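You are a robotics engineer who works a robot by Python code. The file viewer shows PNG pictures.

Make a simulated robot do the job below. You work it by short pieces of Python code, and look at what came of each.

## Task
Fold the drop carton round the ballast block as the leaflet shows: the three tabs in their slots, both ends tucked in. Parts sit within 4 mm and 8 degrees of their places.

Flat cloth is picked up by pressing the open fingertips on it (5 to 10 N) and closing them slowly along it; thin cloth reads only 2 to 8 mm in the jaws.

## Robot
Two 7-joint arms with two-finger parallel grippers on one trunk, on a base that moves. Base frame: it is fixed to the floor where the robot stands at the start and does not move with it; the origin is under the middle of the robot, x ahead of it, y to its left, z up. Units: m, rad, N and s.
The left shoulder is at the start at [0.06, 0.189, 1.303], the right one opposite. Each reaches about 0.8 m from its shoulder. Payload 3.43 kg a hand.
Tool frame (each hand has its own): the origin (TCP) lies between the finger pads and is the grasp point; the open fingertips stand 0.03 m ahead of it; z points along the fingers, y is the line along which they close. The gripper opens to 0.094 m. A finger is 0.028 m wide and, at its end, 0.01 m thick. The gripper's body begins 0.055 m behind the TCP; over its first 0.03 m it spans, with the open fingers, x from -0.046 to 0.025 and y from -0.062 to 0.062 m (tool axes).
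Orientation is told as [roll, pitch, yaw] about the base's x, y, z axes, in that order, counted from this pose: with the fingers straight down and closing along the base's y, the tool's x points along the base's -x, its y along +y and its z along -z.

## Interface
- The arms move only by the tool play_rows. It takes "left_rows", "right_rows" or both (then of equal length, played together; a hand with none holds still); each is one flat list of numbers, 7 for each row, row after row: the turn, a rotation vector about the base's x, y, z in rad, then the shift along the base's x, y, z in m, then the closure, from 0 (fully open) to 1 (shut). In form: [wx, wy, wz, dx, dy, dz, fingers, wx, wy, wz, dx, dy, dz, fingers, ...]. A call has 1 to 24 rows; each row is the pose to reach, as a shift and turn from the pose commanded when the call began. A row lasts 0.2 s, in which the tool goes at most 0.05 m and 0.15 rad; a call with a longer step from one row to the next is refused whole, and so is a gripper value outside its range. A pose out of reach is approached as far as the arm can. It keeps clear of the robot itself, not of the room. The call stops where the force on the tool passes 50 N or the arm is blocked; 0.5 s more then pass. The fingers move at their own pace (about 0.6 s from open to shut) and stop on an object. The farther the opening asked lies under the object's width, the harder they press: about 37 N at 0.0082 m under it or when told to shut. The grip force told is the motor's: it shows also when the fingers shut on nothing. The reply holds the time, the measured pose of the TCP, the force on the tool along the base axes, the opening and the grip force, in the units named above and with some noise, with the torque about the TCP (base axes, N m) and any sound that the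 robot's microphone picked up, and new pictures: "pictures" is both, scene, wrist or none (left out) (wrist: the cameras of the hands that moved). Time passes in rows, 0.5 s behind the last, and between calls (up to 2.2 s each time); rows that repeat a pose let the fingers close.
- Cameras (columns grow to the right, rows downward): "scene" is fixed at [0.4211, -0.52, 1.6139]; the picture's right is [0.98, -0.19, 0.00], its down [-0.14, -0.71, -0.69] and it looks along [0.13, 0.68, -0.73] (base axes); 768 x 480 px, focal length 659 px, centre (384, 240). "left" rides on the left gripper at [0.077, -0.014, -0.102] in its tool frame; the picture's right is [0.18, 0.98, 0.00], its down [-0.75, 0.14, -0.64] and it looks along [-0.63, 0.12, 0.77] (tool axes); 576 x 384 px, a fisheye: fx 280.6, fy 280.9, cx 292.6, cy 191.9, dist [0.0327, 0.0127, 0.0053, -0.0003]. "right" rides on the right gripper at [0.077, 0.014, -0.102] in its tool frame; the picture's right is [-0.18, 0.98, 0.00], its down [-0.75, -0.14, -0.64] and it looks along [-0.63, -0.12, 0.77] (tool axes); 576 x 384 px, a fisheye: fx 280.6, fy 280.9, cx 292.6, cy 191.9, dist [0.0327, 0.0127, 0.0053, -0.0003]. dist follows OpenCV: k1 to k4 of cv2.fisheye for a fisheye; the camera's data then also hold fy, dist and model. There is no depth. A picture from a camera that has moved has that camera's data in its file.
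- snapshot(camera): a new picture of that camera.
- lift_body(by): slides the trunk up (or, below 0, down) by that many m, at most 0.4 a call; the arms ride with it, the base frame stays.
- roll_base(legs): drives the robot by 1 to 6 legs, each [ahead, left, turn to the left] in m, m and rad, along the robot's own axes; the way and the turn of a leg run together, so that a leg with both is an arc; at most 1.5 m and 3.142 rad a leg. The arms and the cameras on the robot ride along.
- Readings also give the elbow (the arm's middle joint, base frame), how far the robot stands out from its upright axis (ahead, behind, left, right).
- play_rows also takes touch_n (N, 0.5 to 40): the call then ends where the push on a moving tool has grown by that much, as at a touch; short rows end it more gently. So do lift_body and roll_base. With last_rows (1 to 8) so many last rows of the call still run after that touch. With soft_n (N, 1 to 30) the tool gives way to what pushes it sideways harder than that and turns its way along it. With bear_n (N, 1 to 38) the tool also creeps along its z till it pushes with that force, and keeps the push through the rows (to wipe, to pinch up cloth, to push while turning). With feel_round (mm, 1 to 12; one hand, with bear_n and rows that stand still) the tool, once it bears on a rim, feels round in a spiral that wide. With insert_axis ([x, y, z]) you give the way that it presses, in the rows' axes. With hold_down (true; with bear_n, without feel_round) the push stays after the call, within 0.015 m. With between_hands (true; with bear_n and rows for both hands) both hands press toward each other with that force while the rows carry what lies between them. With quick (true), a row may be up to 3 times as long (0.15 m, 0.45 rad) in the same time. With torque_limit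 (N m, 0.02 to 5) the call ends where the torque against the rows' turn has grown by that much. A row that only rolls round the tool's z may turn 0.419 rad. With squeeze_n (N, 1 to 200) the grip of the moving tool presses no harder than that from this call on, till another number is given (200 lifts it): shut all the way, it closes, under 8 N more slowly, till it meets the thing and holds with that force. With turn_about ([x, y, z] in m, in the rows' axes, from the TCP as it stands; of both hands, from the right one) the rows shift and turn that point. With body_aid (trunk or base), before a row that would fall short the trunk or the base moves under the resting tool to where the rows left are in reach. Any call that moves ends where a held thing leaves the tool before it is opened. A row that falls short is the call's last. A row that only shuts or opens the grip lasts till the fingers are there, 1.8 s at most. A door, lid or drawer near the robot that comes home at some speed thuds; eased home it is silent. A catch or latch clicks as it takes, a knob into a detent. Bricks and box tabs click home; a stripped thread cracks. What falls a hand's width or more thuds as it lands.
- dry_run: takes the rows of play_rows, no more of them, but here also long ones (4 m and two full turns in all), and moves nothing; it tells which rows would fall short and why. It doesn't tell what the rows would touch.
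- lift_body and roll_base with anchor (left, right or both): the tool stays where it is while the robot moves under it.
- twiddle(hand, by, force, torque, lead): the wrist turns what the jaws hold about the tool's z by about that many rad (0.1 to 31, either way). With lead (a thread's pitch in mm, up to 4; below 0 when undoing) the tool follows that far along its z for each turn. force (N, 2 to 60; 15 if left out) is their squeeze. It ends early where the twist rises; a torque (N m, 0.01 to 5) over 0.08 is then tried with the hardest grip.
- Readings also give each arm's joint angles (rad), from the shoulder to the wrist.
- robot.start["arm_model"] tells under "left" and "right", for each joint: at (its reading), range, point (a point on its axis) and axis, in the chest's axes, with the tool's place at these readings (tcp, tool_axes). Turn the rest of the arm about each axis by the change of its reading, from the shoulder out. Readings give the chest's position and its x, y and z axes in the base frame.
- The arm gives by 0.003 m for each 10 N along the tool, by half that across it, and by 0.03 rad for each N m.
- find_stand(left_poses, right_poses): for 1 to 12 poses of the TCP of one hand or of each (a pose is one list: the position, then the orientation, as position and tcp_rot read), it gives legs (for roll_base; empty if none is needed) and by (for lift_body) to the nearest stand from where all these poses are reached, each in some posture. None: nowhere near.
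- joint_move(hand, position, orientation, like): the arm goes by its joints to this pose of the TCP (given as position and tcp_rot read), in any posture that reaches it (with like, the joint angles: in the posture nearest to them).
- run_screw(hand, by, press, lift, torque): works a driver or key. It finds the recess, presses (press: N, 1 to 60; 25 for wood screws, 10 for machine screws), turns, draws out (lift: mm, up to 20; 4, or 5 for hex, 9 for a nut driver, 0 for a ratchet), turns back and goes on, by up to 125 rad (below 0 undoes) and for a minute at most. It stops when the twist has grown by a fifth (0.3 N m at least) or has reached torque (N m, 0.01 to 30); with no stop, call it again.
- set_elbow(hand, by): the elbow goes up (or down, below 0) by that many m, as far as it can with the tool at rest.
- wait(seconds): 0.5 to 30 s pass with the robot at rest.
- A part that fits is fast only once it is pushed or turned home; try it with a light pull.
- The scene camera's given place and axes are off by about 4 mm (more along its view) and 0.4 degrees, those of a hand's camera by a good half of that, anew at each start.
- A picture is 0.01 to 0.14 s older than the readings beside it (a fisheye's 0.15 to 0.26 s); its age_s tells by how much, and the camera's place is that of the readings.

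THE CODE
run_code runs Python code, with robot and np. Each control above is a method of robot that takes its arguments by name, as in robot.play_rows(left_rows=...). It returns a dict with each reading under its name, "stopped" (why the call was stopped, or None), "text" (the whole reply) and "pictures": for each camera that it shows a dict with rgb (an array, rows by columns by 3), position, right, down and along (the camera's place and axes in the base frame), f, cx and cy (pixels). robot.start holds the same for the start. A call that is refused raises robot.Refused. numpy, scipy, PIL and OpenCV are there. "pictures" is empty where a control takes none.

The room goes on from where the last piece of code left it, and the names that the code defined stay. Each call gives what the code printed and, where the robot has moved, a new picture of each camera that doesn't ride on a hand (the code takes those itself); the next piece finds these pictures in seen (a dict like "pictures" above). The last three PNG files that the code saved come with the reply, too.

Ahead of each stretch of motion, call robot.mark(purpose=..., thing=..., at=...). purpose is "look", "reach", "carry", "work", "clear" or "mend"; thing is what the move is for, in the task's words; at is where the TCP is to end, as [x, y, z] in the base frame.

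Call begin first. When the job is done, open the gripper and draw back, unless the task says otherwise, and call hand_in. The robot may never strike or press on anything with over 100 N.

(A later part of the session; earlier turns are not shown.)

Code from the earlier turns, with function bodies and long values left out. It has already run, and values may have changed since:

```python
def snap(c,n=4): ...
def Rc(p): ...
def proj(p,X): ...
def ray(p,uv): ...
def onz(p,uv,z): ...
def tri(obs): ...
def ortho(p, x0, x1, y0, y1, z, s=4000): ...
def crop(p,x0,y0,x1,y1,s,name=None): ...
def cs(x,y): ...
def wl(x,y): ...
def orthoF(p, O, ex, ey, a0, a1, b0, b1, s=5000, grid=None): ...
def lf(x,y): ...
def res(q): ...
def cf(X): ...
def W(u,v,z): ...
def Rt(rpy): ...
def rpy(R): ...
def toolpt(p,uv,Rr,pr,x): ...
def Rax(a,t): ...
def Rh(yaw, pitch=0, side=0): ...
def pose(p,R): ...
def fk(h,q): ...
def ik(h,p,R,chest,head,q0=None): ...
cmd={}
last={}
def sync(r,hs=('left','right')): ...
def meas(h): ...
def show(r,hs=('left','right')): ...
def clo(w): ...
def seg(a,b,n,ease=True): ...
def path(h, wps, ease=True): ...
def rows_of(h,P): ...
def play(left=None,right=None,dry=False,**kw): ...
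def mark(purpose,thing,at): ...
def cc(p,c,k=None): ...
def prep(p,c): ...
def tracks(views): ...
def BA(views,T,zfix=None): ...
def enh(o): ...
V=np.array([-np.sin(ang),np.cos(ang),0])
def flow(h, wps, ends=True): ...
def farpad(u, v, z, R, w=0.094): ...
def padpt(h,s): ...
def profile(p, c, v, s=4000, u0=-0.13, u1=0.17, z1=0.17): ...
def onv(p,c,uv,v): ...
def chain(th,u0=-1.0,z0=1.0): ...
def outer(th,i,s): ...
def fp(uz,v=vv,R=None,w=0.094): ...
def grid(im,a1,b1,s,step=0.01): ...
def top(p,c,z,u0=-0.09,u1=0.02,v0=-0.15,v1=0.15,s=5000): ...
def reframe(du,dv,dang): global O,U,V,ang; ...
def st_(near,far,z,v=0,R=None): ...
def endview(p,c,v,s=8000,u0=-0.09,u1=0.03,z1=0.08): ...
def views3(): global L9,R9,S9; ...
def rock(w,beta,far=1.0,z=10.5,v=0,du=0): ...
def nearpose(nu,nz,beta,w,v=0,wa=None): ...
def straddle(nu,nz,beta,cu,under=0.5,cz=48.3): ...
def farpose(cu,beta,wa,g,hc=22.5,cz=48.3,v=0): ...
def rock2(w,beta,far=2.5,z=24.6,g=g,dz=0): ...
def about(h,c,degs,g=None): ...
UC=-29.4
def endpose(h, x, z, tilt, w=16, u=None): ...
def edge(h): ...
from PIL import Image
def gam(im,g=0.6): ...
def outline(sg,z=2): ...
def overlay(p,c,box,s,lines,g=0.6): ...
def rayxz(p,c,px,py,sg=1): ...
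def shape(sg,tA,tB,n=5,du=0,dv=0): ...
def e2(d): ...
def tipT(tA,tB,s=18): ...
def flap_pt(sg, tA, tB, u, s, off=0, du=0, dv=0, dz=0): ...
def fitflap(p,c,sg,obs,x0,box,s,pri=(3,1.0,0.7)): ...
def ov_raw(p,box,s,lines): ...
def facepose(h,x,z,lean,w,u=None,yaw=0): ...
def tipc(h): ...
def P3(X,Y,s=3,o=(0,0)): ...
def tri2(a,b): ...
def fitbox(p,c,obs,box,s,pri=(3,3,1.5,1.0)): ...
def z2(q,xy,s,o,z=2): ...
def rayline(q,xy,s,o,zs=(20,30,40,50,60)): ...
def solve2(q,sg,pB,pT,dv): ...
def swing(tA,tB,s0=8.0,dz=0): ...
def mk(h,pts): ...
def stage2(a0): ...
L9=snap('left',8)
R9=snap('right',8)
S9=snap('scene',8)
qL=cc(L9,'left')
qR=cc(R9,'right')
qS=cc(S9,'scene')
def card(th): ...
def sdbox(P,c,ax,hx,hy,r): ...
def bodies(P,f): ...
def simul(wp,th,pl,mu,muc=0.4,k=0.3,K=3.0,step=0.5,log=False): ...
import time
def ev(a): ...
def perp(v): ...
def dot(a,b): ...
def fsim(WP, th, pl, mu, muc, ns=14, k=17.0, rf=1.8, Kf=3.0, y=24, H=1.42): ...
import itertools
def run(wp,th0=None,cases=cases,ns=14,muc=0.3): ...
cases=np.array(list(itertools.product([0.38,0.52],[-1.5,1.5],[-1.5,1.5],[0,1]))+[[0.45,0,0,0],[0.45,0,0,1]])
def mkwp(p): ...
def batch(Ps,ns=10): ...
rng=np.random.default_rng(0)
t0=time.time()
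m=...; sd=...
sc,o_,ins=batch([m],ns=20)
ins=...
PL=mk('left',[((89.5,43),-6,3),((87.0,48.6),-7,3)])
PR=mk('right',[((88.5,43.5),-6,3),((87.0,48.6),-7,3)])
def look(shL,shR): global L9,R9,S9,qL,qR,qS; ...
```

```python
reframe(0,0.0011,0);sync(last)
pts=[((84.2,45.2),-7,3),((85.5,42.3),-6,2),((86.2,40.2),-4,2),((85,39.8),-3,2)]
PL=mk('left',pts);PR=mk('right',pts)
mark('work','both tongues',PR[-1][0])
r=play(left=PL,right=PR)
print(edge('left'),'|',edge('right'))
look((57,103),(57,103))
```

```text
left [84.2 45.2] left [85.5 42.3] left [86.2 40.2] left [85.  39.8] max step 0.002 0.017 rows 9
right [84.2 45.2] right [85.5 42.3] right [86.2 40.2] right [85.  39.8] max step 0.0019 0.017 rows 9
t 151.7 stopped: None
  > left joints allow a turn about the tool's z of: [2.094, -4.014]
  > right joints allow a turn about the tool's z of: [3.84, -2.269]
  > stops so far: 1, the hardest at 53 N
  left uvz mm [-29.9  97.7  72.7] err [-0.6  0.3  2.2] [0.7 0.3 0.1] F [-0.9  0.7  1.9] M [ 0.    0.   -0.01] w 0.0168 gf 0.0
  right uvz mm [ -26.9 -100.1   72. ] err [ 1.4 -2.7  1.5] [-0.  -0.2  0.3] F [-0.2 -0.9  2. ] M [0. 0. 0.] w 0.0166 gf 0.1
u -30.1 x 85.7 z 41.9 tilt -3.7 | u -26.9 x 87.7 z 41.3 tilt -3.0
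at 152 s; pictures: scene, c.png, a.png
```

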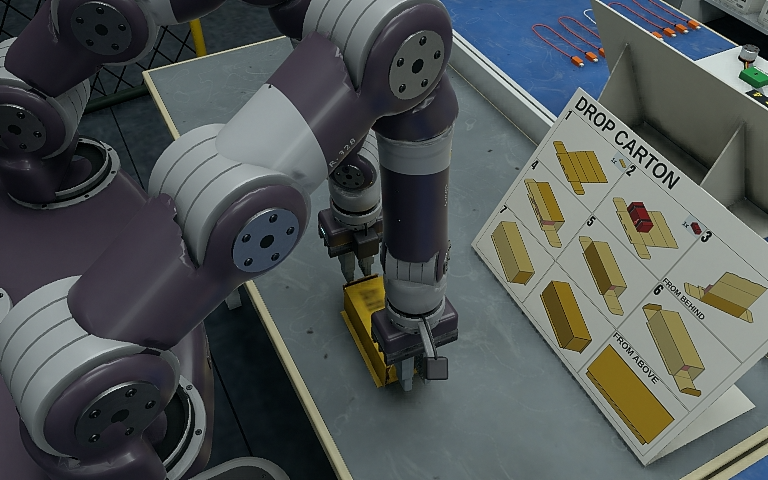

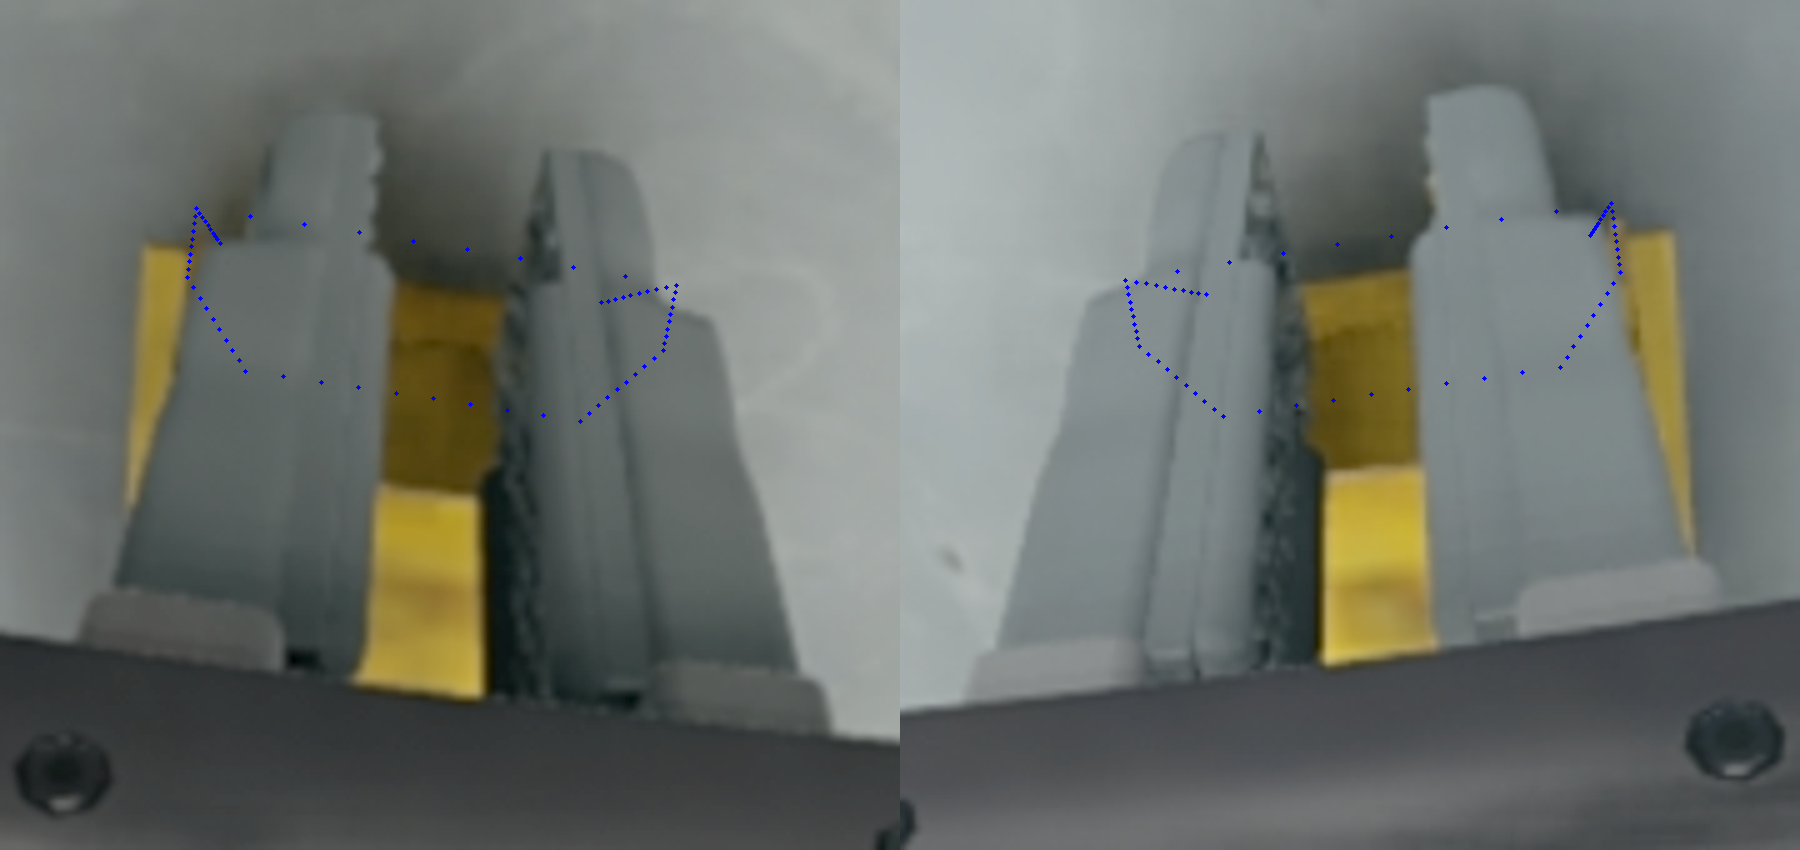

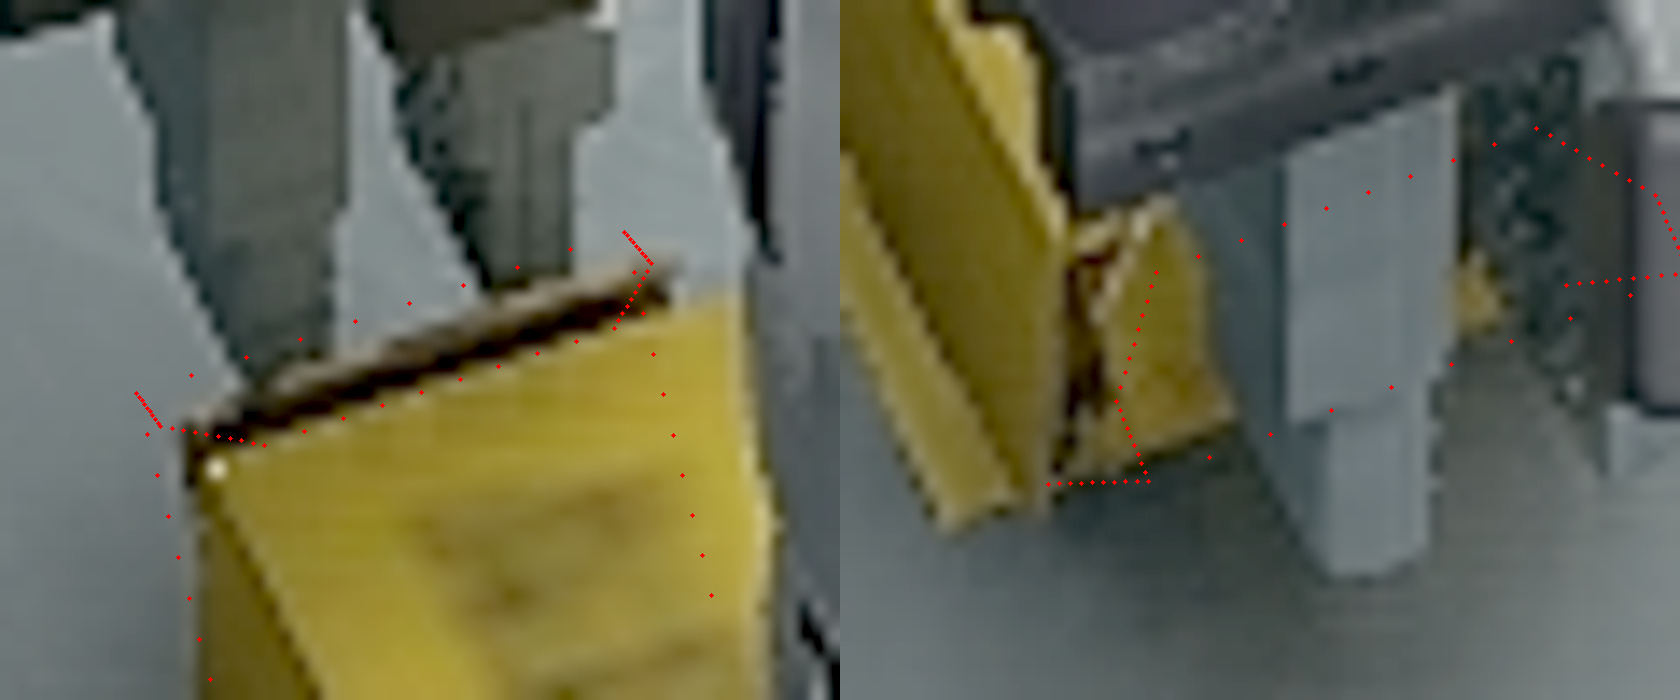

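```python
def presspose(h,x,z,lean_in,w=4,u=None):
    # hand h works at the other hand's end; x,z: its lower edge nearest the tube
    s=1 if h=='right' else -1
    R=Rh(90*s,0,-s*lean_in);u=UC if u is None else u
    return [W(u/1000,s*x/1000,z/1000)-R@np.array([0.014,0,0.030]),R,clo(w/1000)]
def pedge(h):
    p,R=meas(h);q=cf(p+R@np.array([0.014,0,0.030]))*1000;s=1 if h=='right' else -1
    return 'plate u %.1f x %.1f z %.1f lean_in %.1f'%(q[0],s*q[1],q[2],np.degrees(np.arcsin(s*R[:,2]@V)))
def pushpose(h,tA,lean,w,sA=31,u=None):
    q=np.array([71,1.])+sA*e2(tA)+0.5*e2(tA-90);return endpose(h,q[0],q[1],lean,w,u)
sync(last);uP=-29.0
PL=flow('left',[endpose('left',91.5,41,8,18,uP)+[3],endpose('left',91,33,30,26,uP)+[4],pushpose('left',62,48,32,u=uP)+[4],pushpose('left',62,48,32,u=uP)+[6]])
PR=flow('right',[endpose('right',88,60,0,14,uP)+[3],presspose('right',-60,68,0,8,uP)+[4],presspose('right',55,66,3,4,uP)+[6],presspose('right',79,61,4,4,uP)+[4]])
d=robot.dry_run(left_rows=rows_of('left',PL),right_rows=rows_of('right',PR));print(d['text'][:600])
# the later poses
PL2=[PL[-1],pushpose('left',53,48,32,u=uP),pushpose('left',73,48,32,u=uP)];PR2=[PR[-1],presspose('right',77.7,42.5,8,4,uP),presspose('right',77.7,44,10,4,uP)]
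d=robot.dry_run(left_rows=rows_of('left',PL+PL2[1:]),right_rows=rows_of('right',PR+PR2[1:]));print(d['text'][:600])
```

```text
max step 0.0053 0.103 rows 17
max step 0.0224 0.025 rows 17
every row is in reach
every row is in reach
at 152 s; pictures: scene
```

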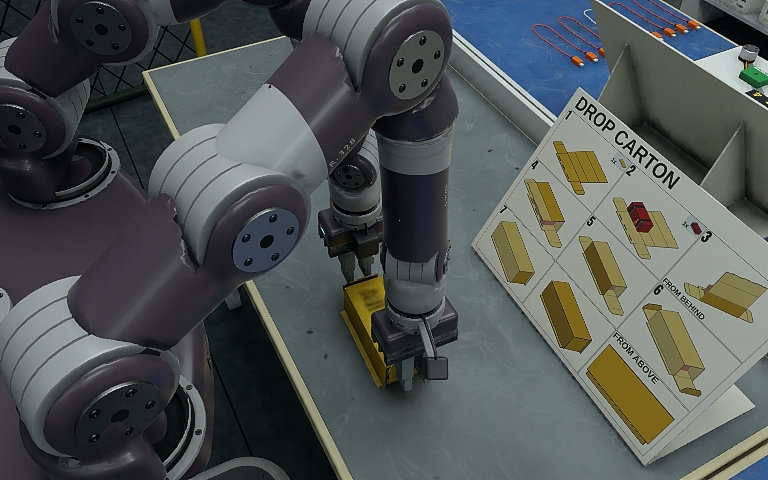

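```python
PR=flow('right',[endpose('right',92,63,0,14,uP)+[3],presspose('right',-65,70,0,8,uP)+[4],presspose('right',55,67,3,4,uP)+[6],presspose('right',79,61,4,4,uP)+[4]])
mark('reach','left tongue',PR[-1][0])
r=play(left=PL,right=PR)
print(edge('left'),'|',pedge('right'))
def look2(sg,sh,bxs=None):
    global L9,R9,S9,qL,qR,qS
    L9=snap('left',8);R9=snap('right',8);S9=snap('scene',8);qL=cc(L9,'left');qR=cc(R9,'right');qS=cc(S9,'scene')
    Image.fromarray(np.hstack([overlay(L9,'left',(190,70,390,280),4,[(shape(sg,*sh),(0,0,255))],0.7),overlay(R9,'right',(190,70,390,280),4,[(shape(sg,*sh,du=2),(0,0,255))],0.7)])).save('c.png')
    bx=(320,235,400,315) if sg>0 else (365,335,445,415)
    Image.fromarray(np.hstack([overlay(S9,'scene',bx,9,[]),overlay(S9,'scene',bx,9,[(shape(sg,*sh),(255,0,0))])])).save('a.png')
look2(1,(62,54))
```

```text
max step 0.0236 0.025 rows 17
t 156.3 stopped: None
  > left joints allow a turn about the tool's z of: [0.175, -6.109]
  > right joints allow a turn about the tool's z of: [4.014, -1.92]
  > stops so far: 1, the hardest at 53 N
  left uvz mm [-28.8 117.5  36.7] err [ 0.2 -0.2 -1.1] [-0.5 -0.2  0.2] F [0.8 2.2 0.8] M [ 0.01  0.05 -0.03] w 0.0317 gf 0.1
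  right uvz mm [-29.3  90.8  89.9] err [-0.3 -0.  -2. ] [-0.1 -0.1 -0.1] F [0.4 0.6 0.2] M [-0.01 -0.01 -0.01] w 0.0052 gf 0.1
u -28.7 x 85.7 z 27.3 tilt 48.5 | plate u -29.3 x 78.9 z 59.0 lean_in 3.9
at 156 s; pictures: scene, c.png, a.png
```

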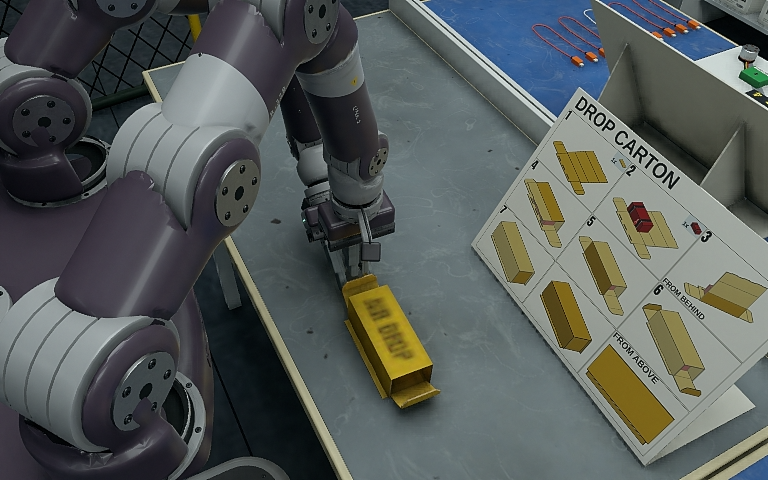

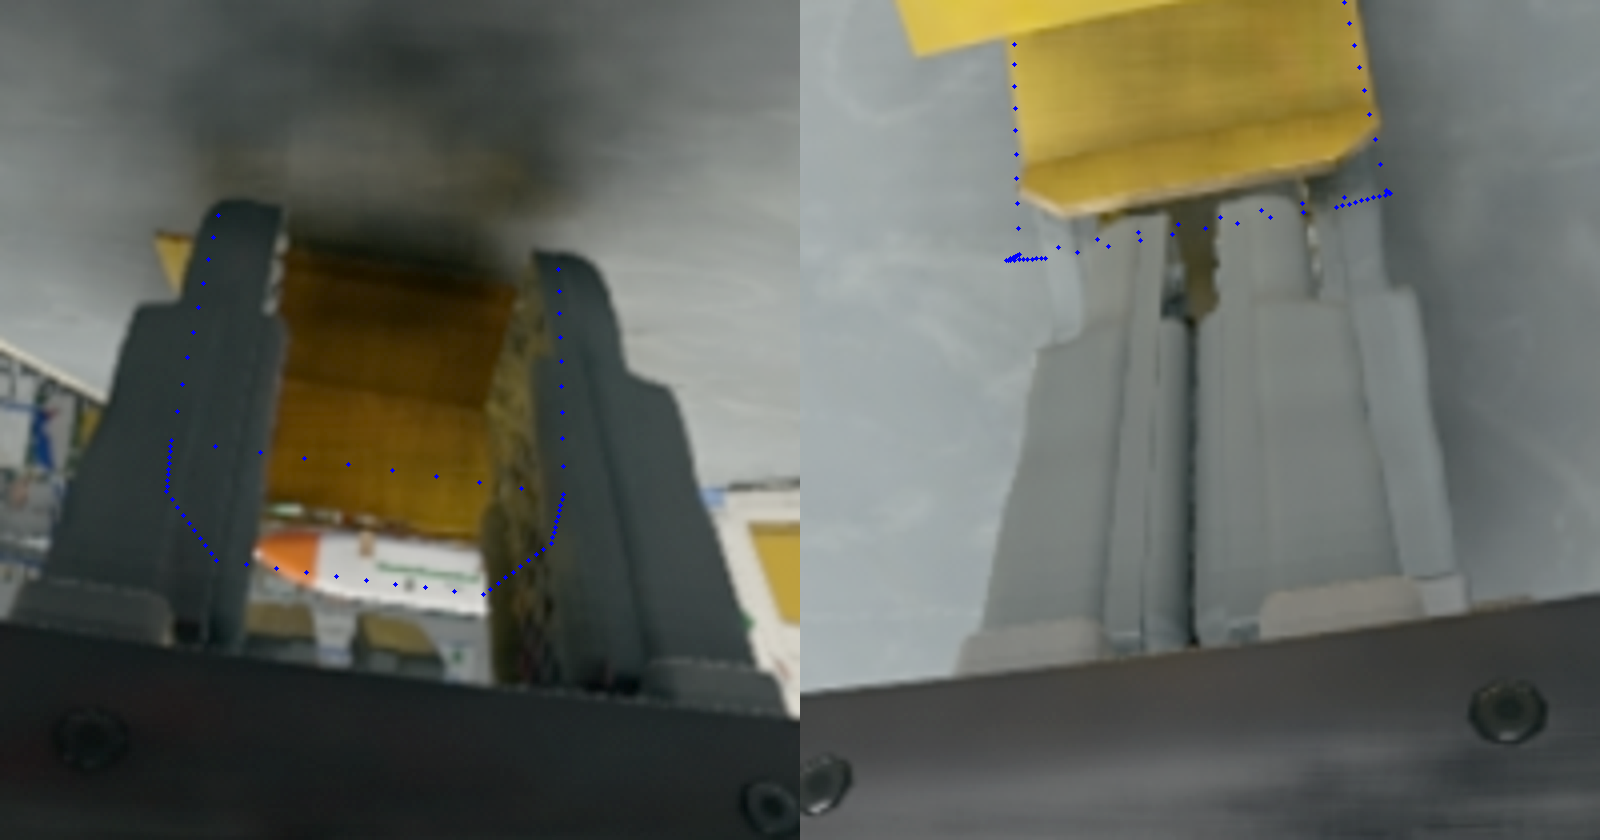

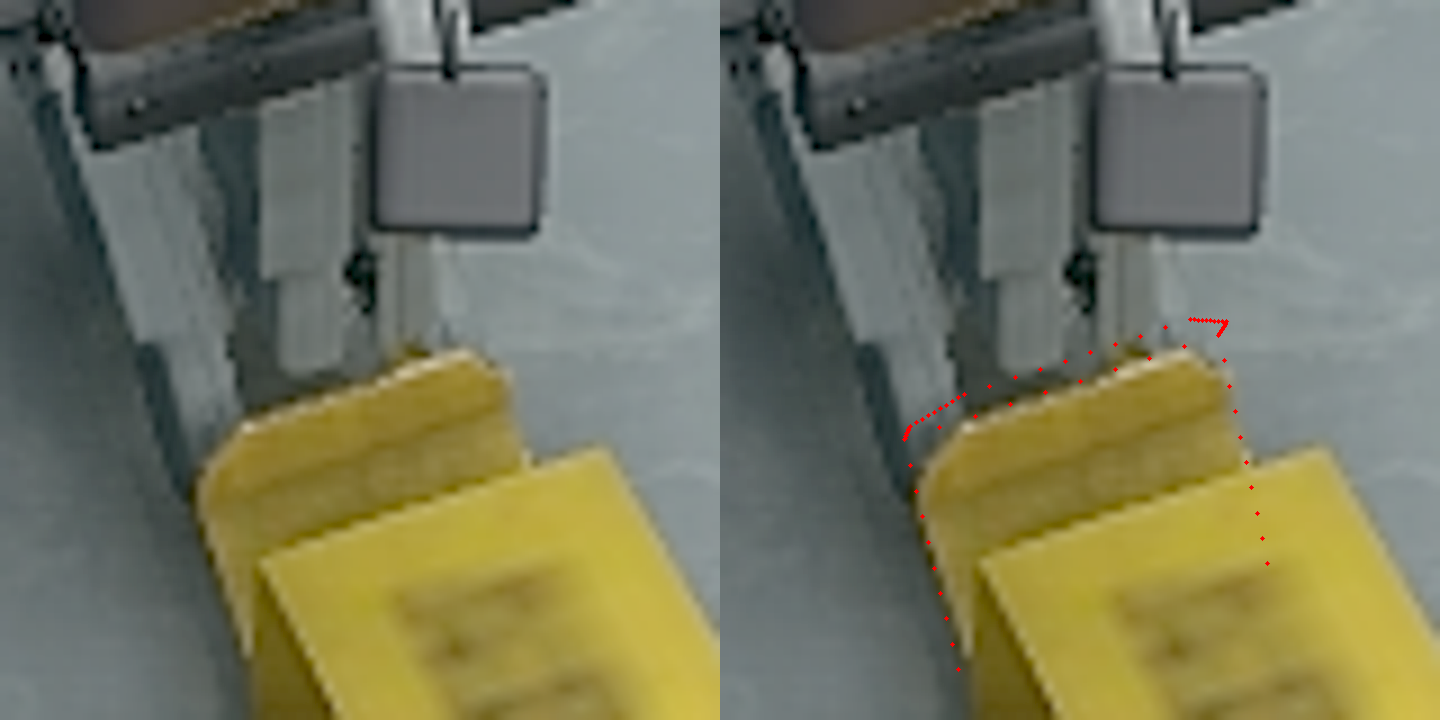

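```python
Image.fromarray(np.vstack([top(S9,'scene',0.047,-0.09,0.02,-0.16,0.14,5000),top(R9,'right',0.047,-0.09,0.02,-0.16,0.14,5000)])).save('b.png')
gam(crop(S9,330,260,450,420,8),0.7).save('a.png')
Image.fromarray(R9['rgb']).resize((1152,768),Image.BICUBIC).save('c.png')
```

```text
at 156 s; pictures: b.png, a.png, c.png
```

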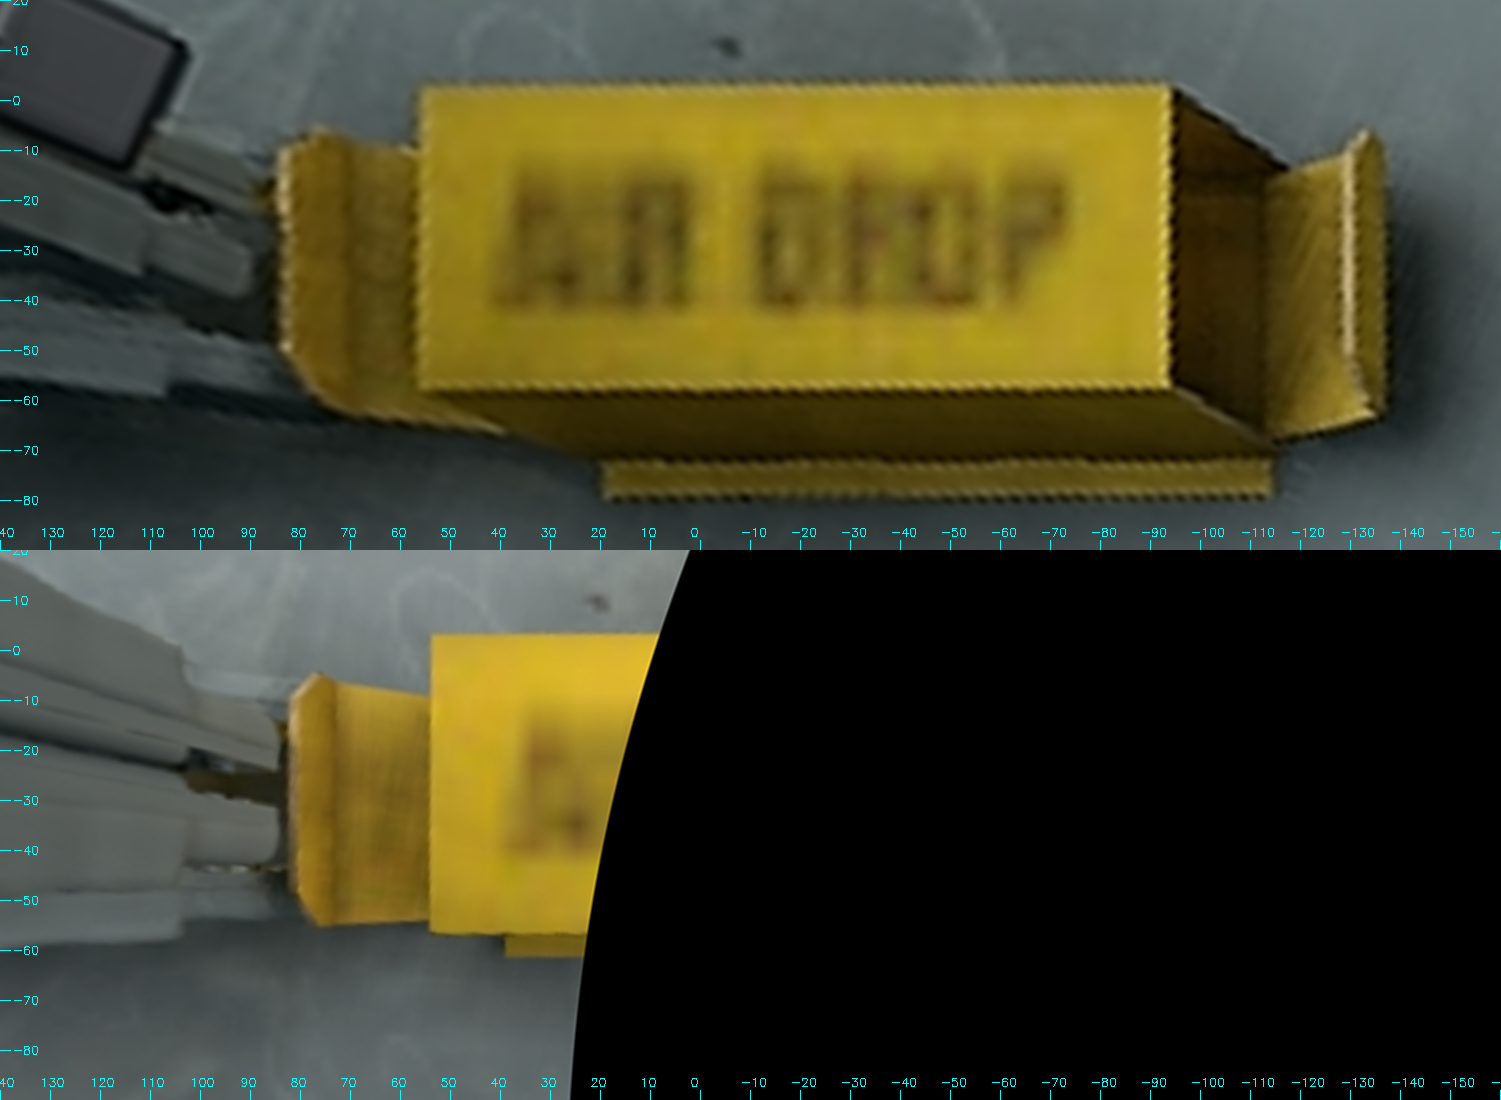

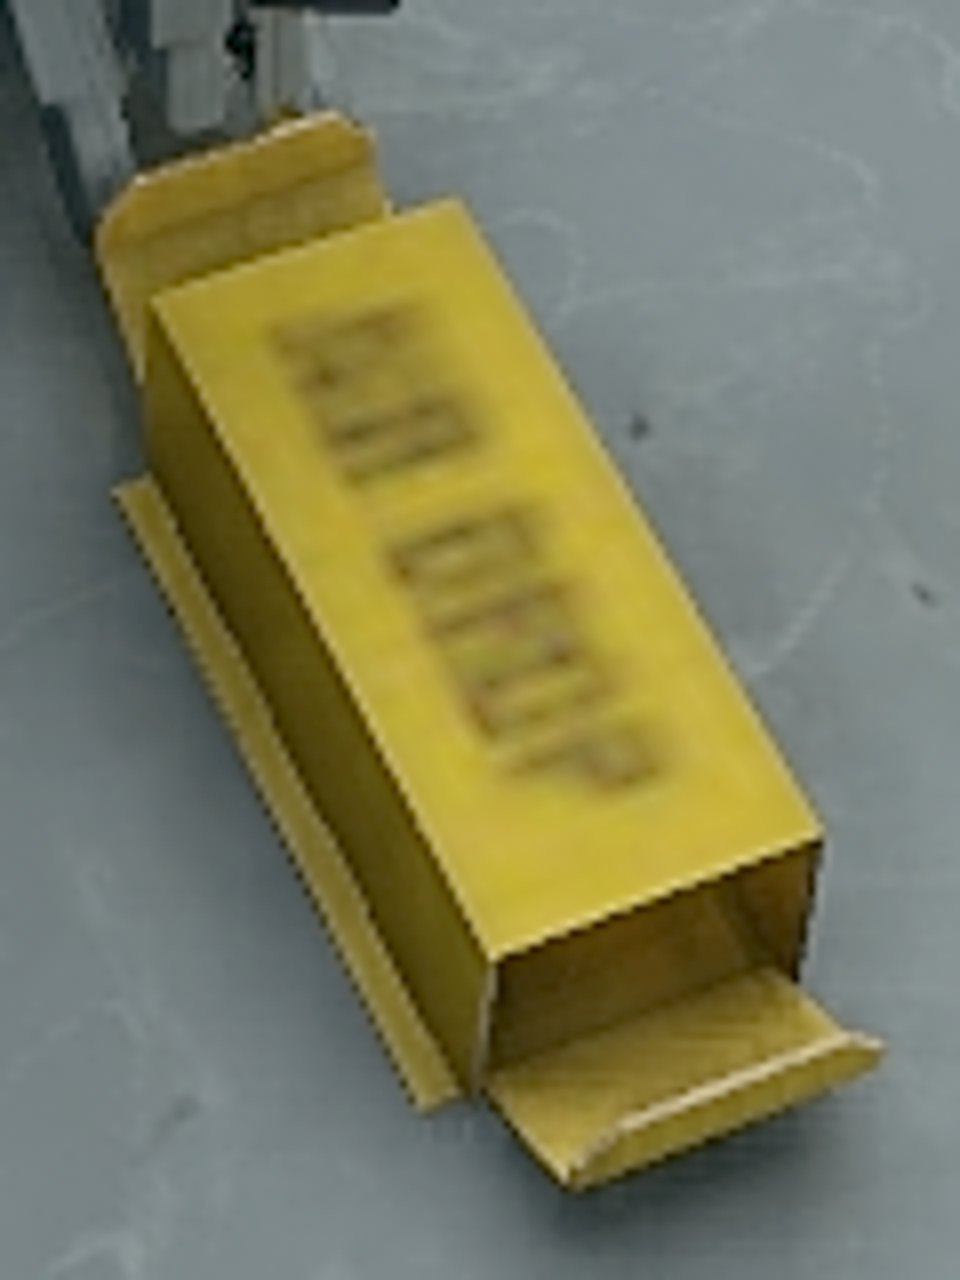

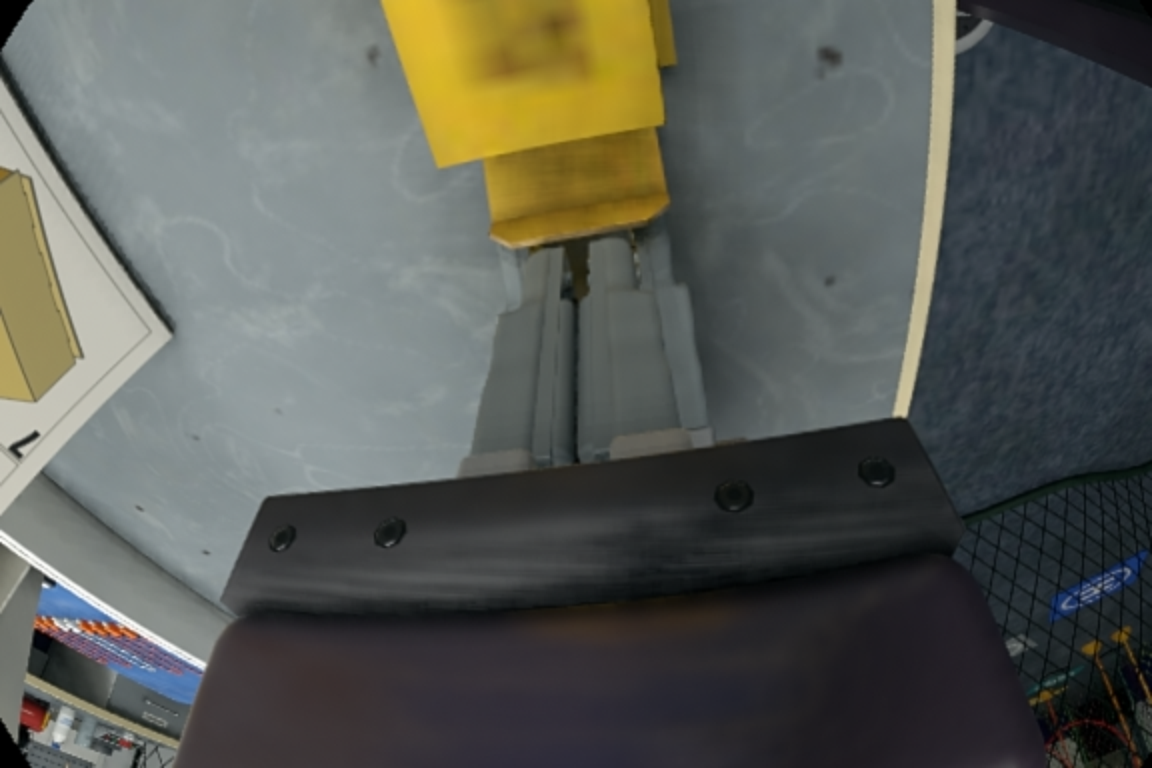

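```python
reframe(-0.0003,-0.0195,0);sync(last);print(edge('left'),'|',pedge('right'))
PL=flow('left',[endpose('left',110,25,43,32,uP)+[2],endpose('left',107,21.3,40,32,uP)+[2],endpose('left',99,22.5,42,32,uP)+[2],pushpose('left',53,46,32,33,u=uP)+[2],pushpose('left',62,48,32,31.5,u=uP)+[3]])
PR=flow('right',[presspose('right',85,63,4,4,uP)+[5],presspose('right',79,61,4,4,uP)+[6]])
gPr=cmd['right'][2];gPu=cmd['left'][2]
for a in PR: a[2]=gPr
for a in PL: a[2]=gPu
d=robot.dry_run(left_rows=rows_of('left',PL),right_rows=rows_of('right',PR));print(d['text'][:300])
mark('mend','left end flap',PL[-1][0])
r=play(left=PL,right=PR)
print(edge('left'),'|',pedge('right'))
look2(1,(62,54))
```

```text
u -28.4 x 105.2 z 27.3 tilt 48.5 | plate u -29.0 x 98.4 z 59.0 lean_in 3.9
max step 0.004 0.055 rows 11
max step 0.0036 0.001 rows 11
every row is in reach
t 159.0 stopped: None
  > left joints allow a turn about the tool's z of: [0.349, -6.109]
  > right joints allow a turn about the tool's z of: [4.014, -1.745]
  > stops so far: 1, the hardest at 53 N
  left uvz mm [-27.5 118.1  37.3] err [ 1.5  0.2 -0.9] [0.1 0.  0.2] F [ 0.1  0.2 -0.2] M [ 0.05 -0.01  0.01] w 0.0317 gf 0.1
  right uvz mm [-29.7  92.6  91.6] err [-0.7  1.8 -0.3] [-0.1 -0.1 -0.1] F [0.5 0.7 0.1] M [0.01 0.04 0.04] w 0.0052 gf 0.0
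u -27.4 x 86.4 z 27.6 tilt 47.9 | plate u -29.7 x 80.7 z 60.7 lean_in 3.9
at 159 s; pictures: scene, c.png, a.png
```

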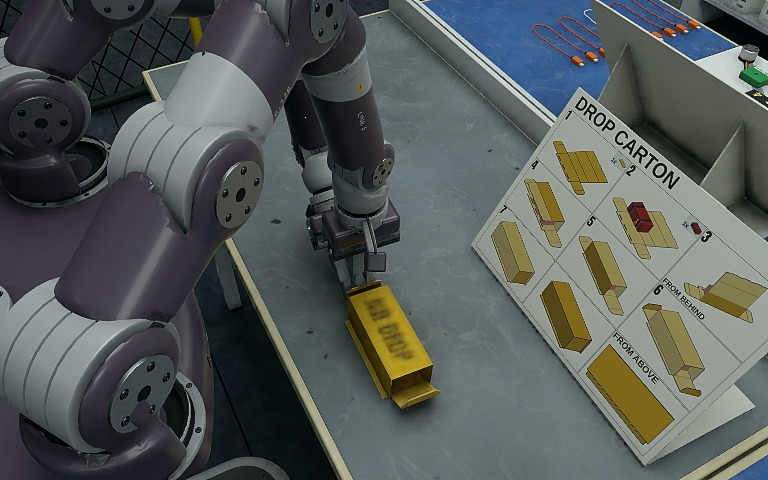

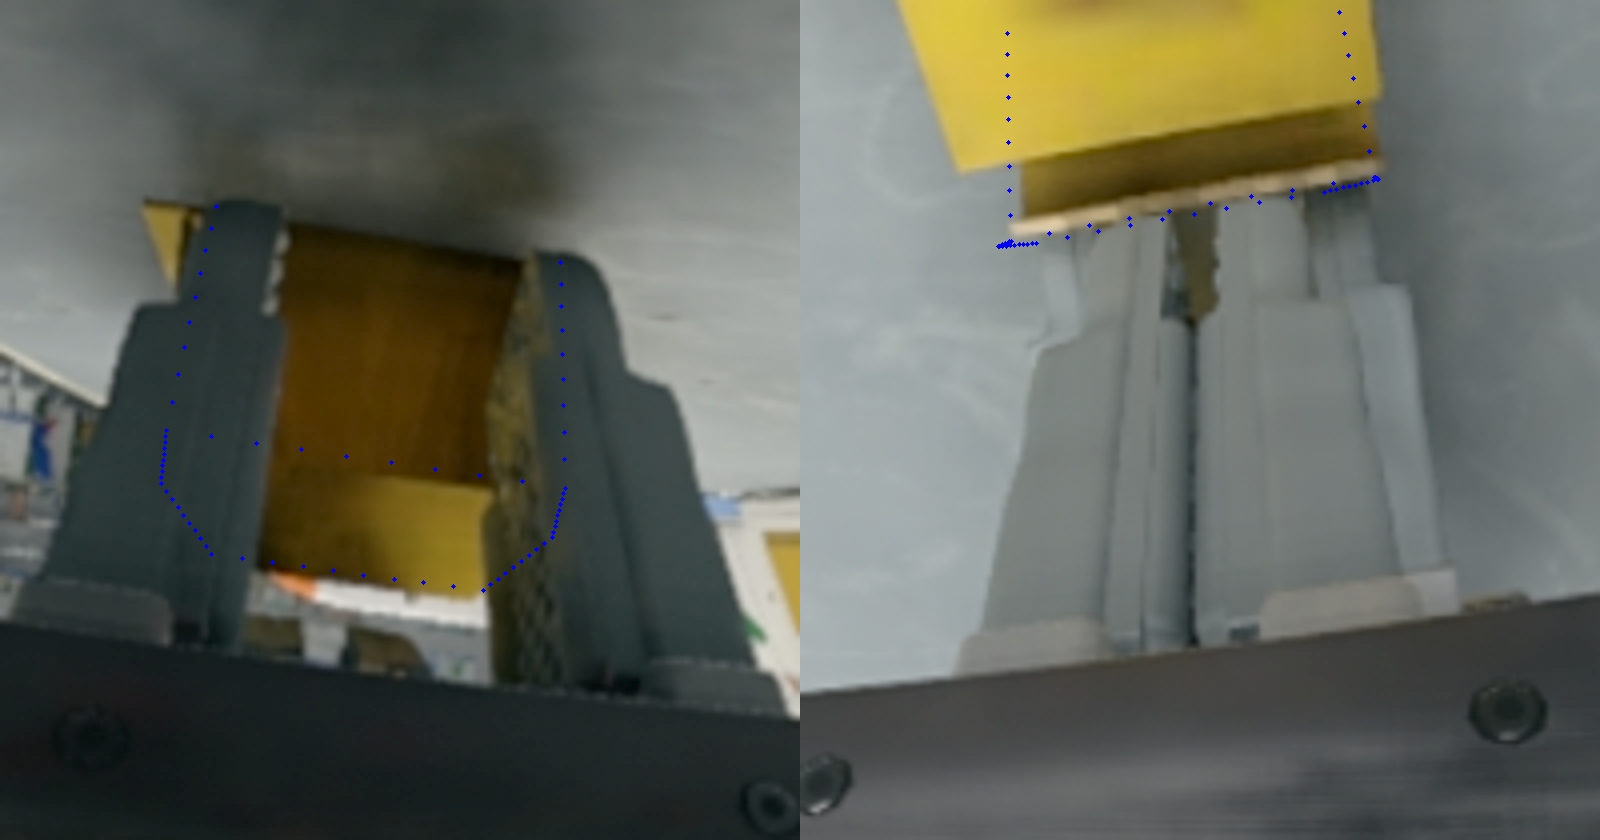

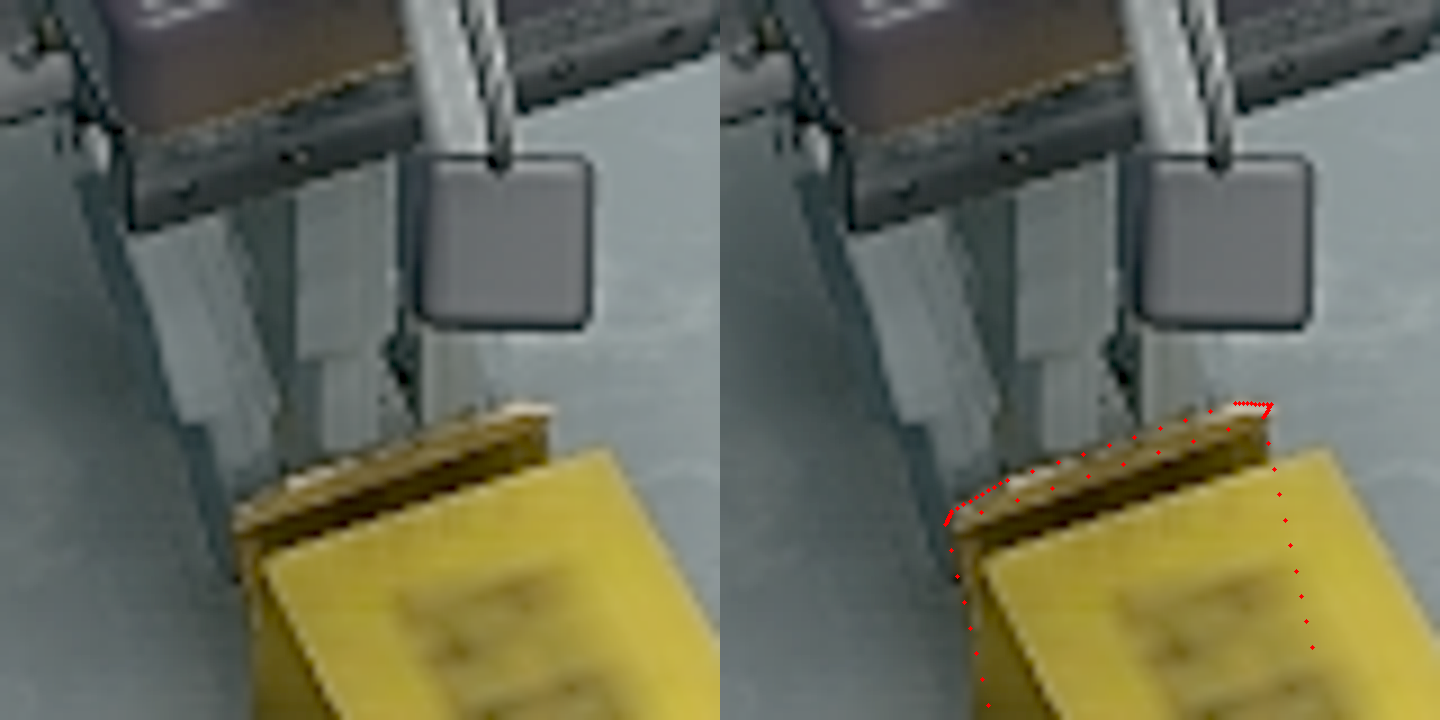

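```python
sync(last);uP=-28.8
seq=[(78,58,4,62,2),(77.8,54.3,4,62,2),(77.7,50,5,58,2),(77.6,45.5,7,54.5,2),(77.6,41.5,8,54,2)]
PR=flow('right',[presspose('right',x,z,l,4,uP)+[n] for x,z,l,a,n in seq]);PL=flow('left',[pushpose('left',a,48,32,31.5,u=uP)+[n] for x,z,l,a,n in seq])
for a in PR: a[2]=gPr
for a in PL: a[2]=gPu
d=robot.dry_run(left_rows=rows_of('left',PL),right_rows=rows_of('right',PR));print(d['text'][:300])
mark('work','left tongue',PR[-1][0])
r=play(left=PL,right=PR)
print(edge('left'),'|',pedge('right'))
look2(1,(54,106))
```

```text
max step 0.0023 0.017 rows 10
max step 0.0014 0.002 rows 10
every row is in reach
t 161.3 stopped: None
  > left joints allow a turn about the tool's z of: [0.349, -6.109]
  > right joints allow a turn about the tool's z of: [4.538, -1.396]
  > stops so far: 1, the hardest at 53 N
  left uvz mm [-30.2 119.6  34.3] err [-1.4 -2.  -1.6] [0.4 0.1 0.1] F [ 0.2  5.2 -3.4] M [ 0.12  0.03 -0.02] w 0.0317 gf 0.1
  right uvz mm [-30.2  86.8  75.6] err [-1.4 -0.5  2.4] [ 0.   0.3 -0.1] F [ 0.1 -2.9  3.6] M [-0.08 -0.01 -0.04] w 0.0052 gf 0.1
u -30.1 x 88.0 z 24.4 tilt 47.6 | plate u -30.4 x 77.1 z 43.9 lean_in 8.0
at 161 s; pictures: scene, c.png, a.png
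```

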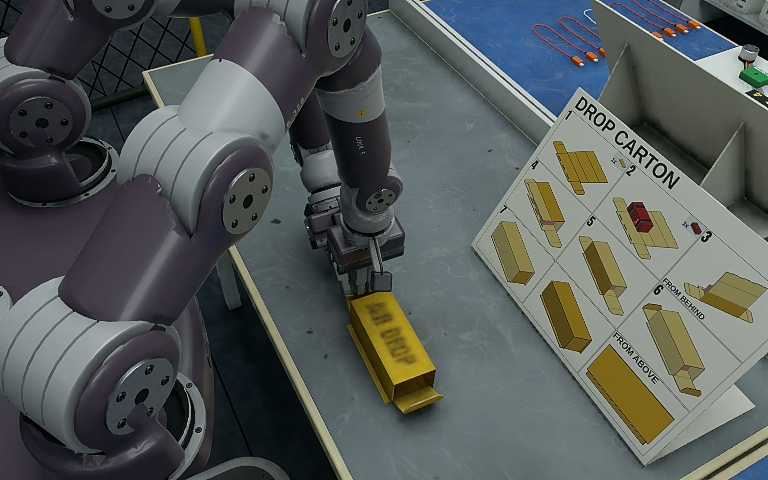

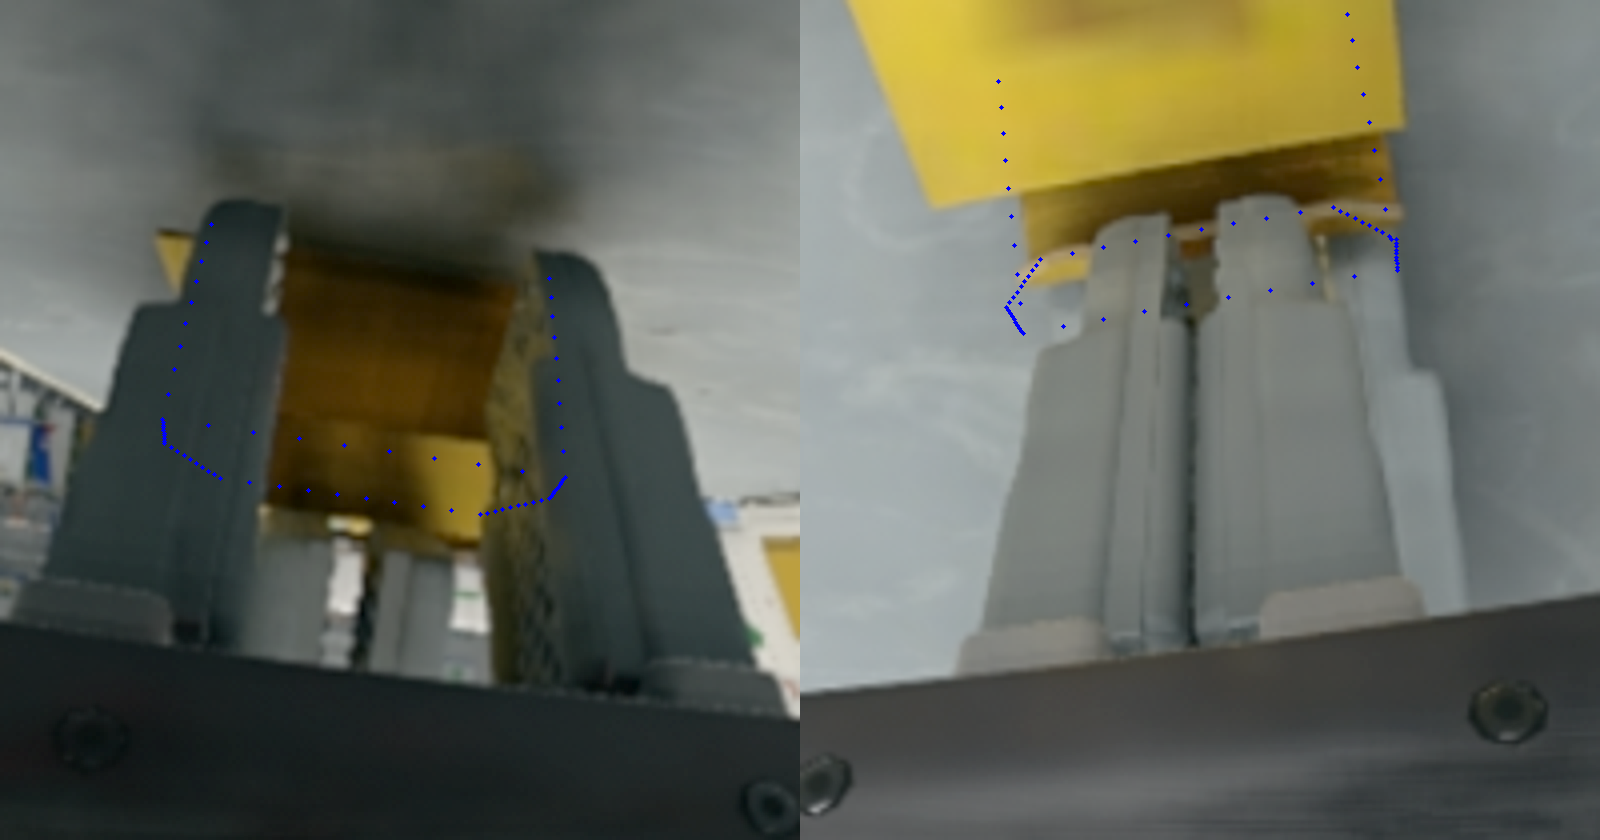

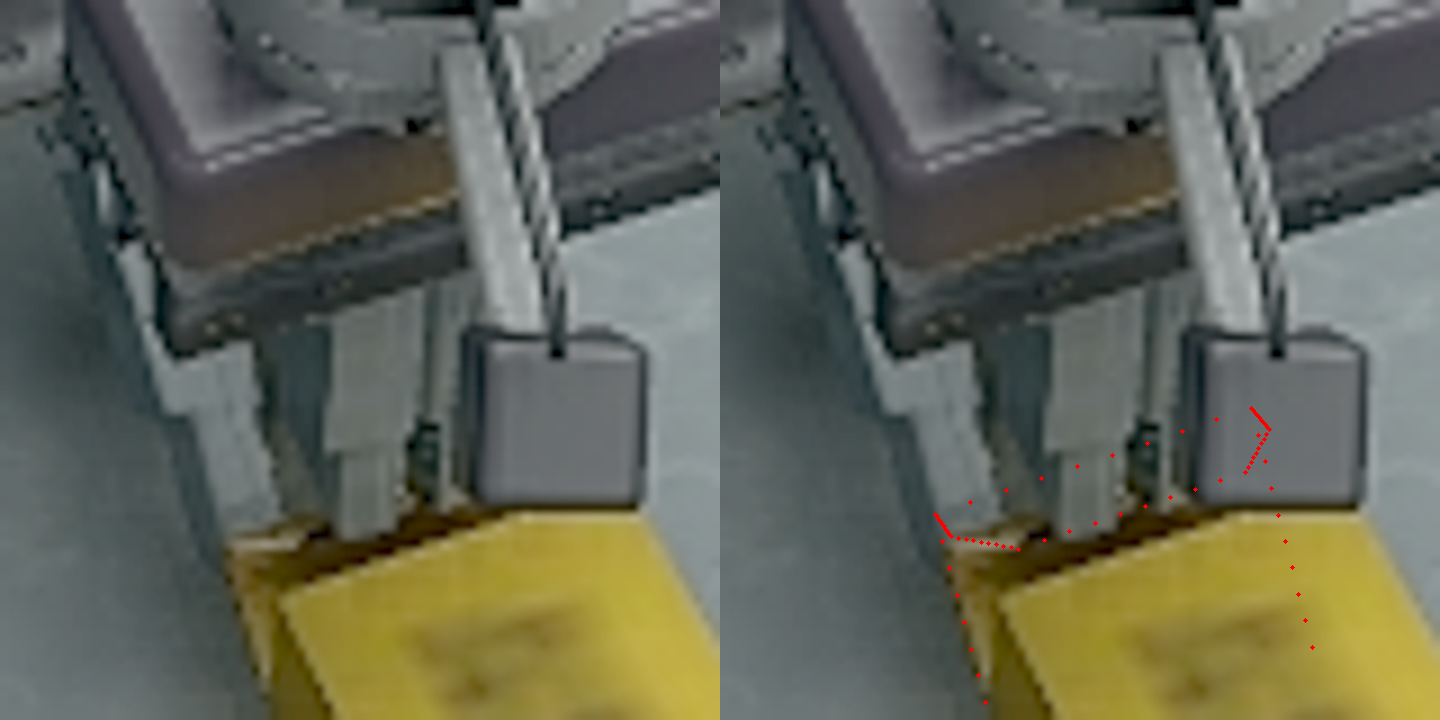

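```python
def topedge():
    return None
print('scene FL',z2(qS,(283,600),9,(320,235),47),'right cam BL',z2(qR,(930-800,208),4,(190,70),46),'FL',z2(qR,(1405-800,128),4,(190,70),47))
print('tip ray R',[tuple(map(float,a)) for a in rayline(qR,(1192-800,232),4,(190,70),(40,43,46))])
print('B ray L',[tuple(map(float,a)) for a in rayline(qL,(400,427),4,(190,70),(28,31,34))],'T',[tuple(map(float,a)) for a in rayline(qL,(380,523),4,(190,70),(42,43,44))])
Image.fromarray(top(S9,'scene',0.047,-0.09,0.02,-0.16,0.14,5000)).save('b.png')
```

```text
scene FL [-56.9  66.8  47. ] right cam BL [ 3.  65.4 46. ] FL [-57.3  66.   47. ]
tip ray R [(-28.2, 80.9, 40.0), (-28.5, 78.8, 43.0), (-28.9, 76.8, 46.0)]
B ray L [(-21.0, 57.5, 28.0), (-24.0, 84.9, 31.0), (-27.0, 112.3, 34.0)] T [(-8.5, -76.7, 42.0), (-13.3, -30.0, 43.0), (-18.1, 16.8, 44.0)]
at 161 s; pictures: b.png
```

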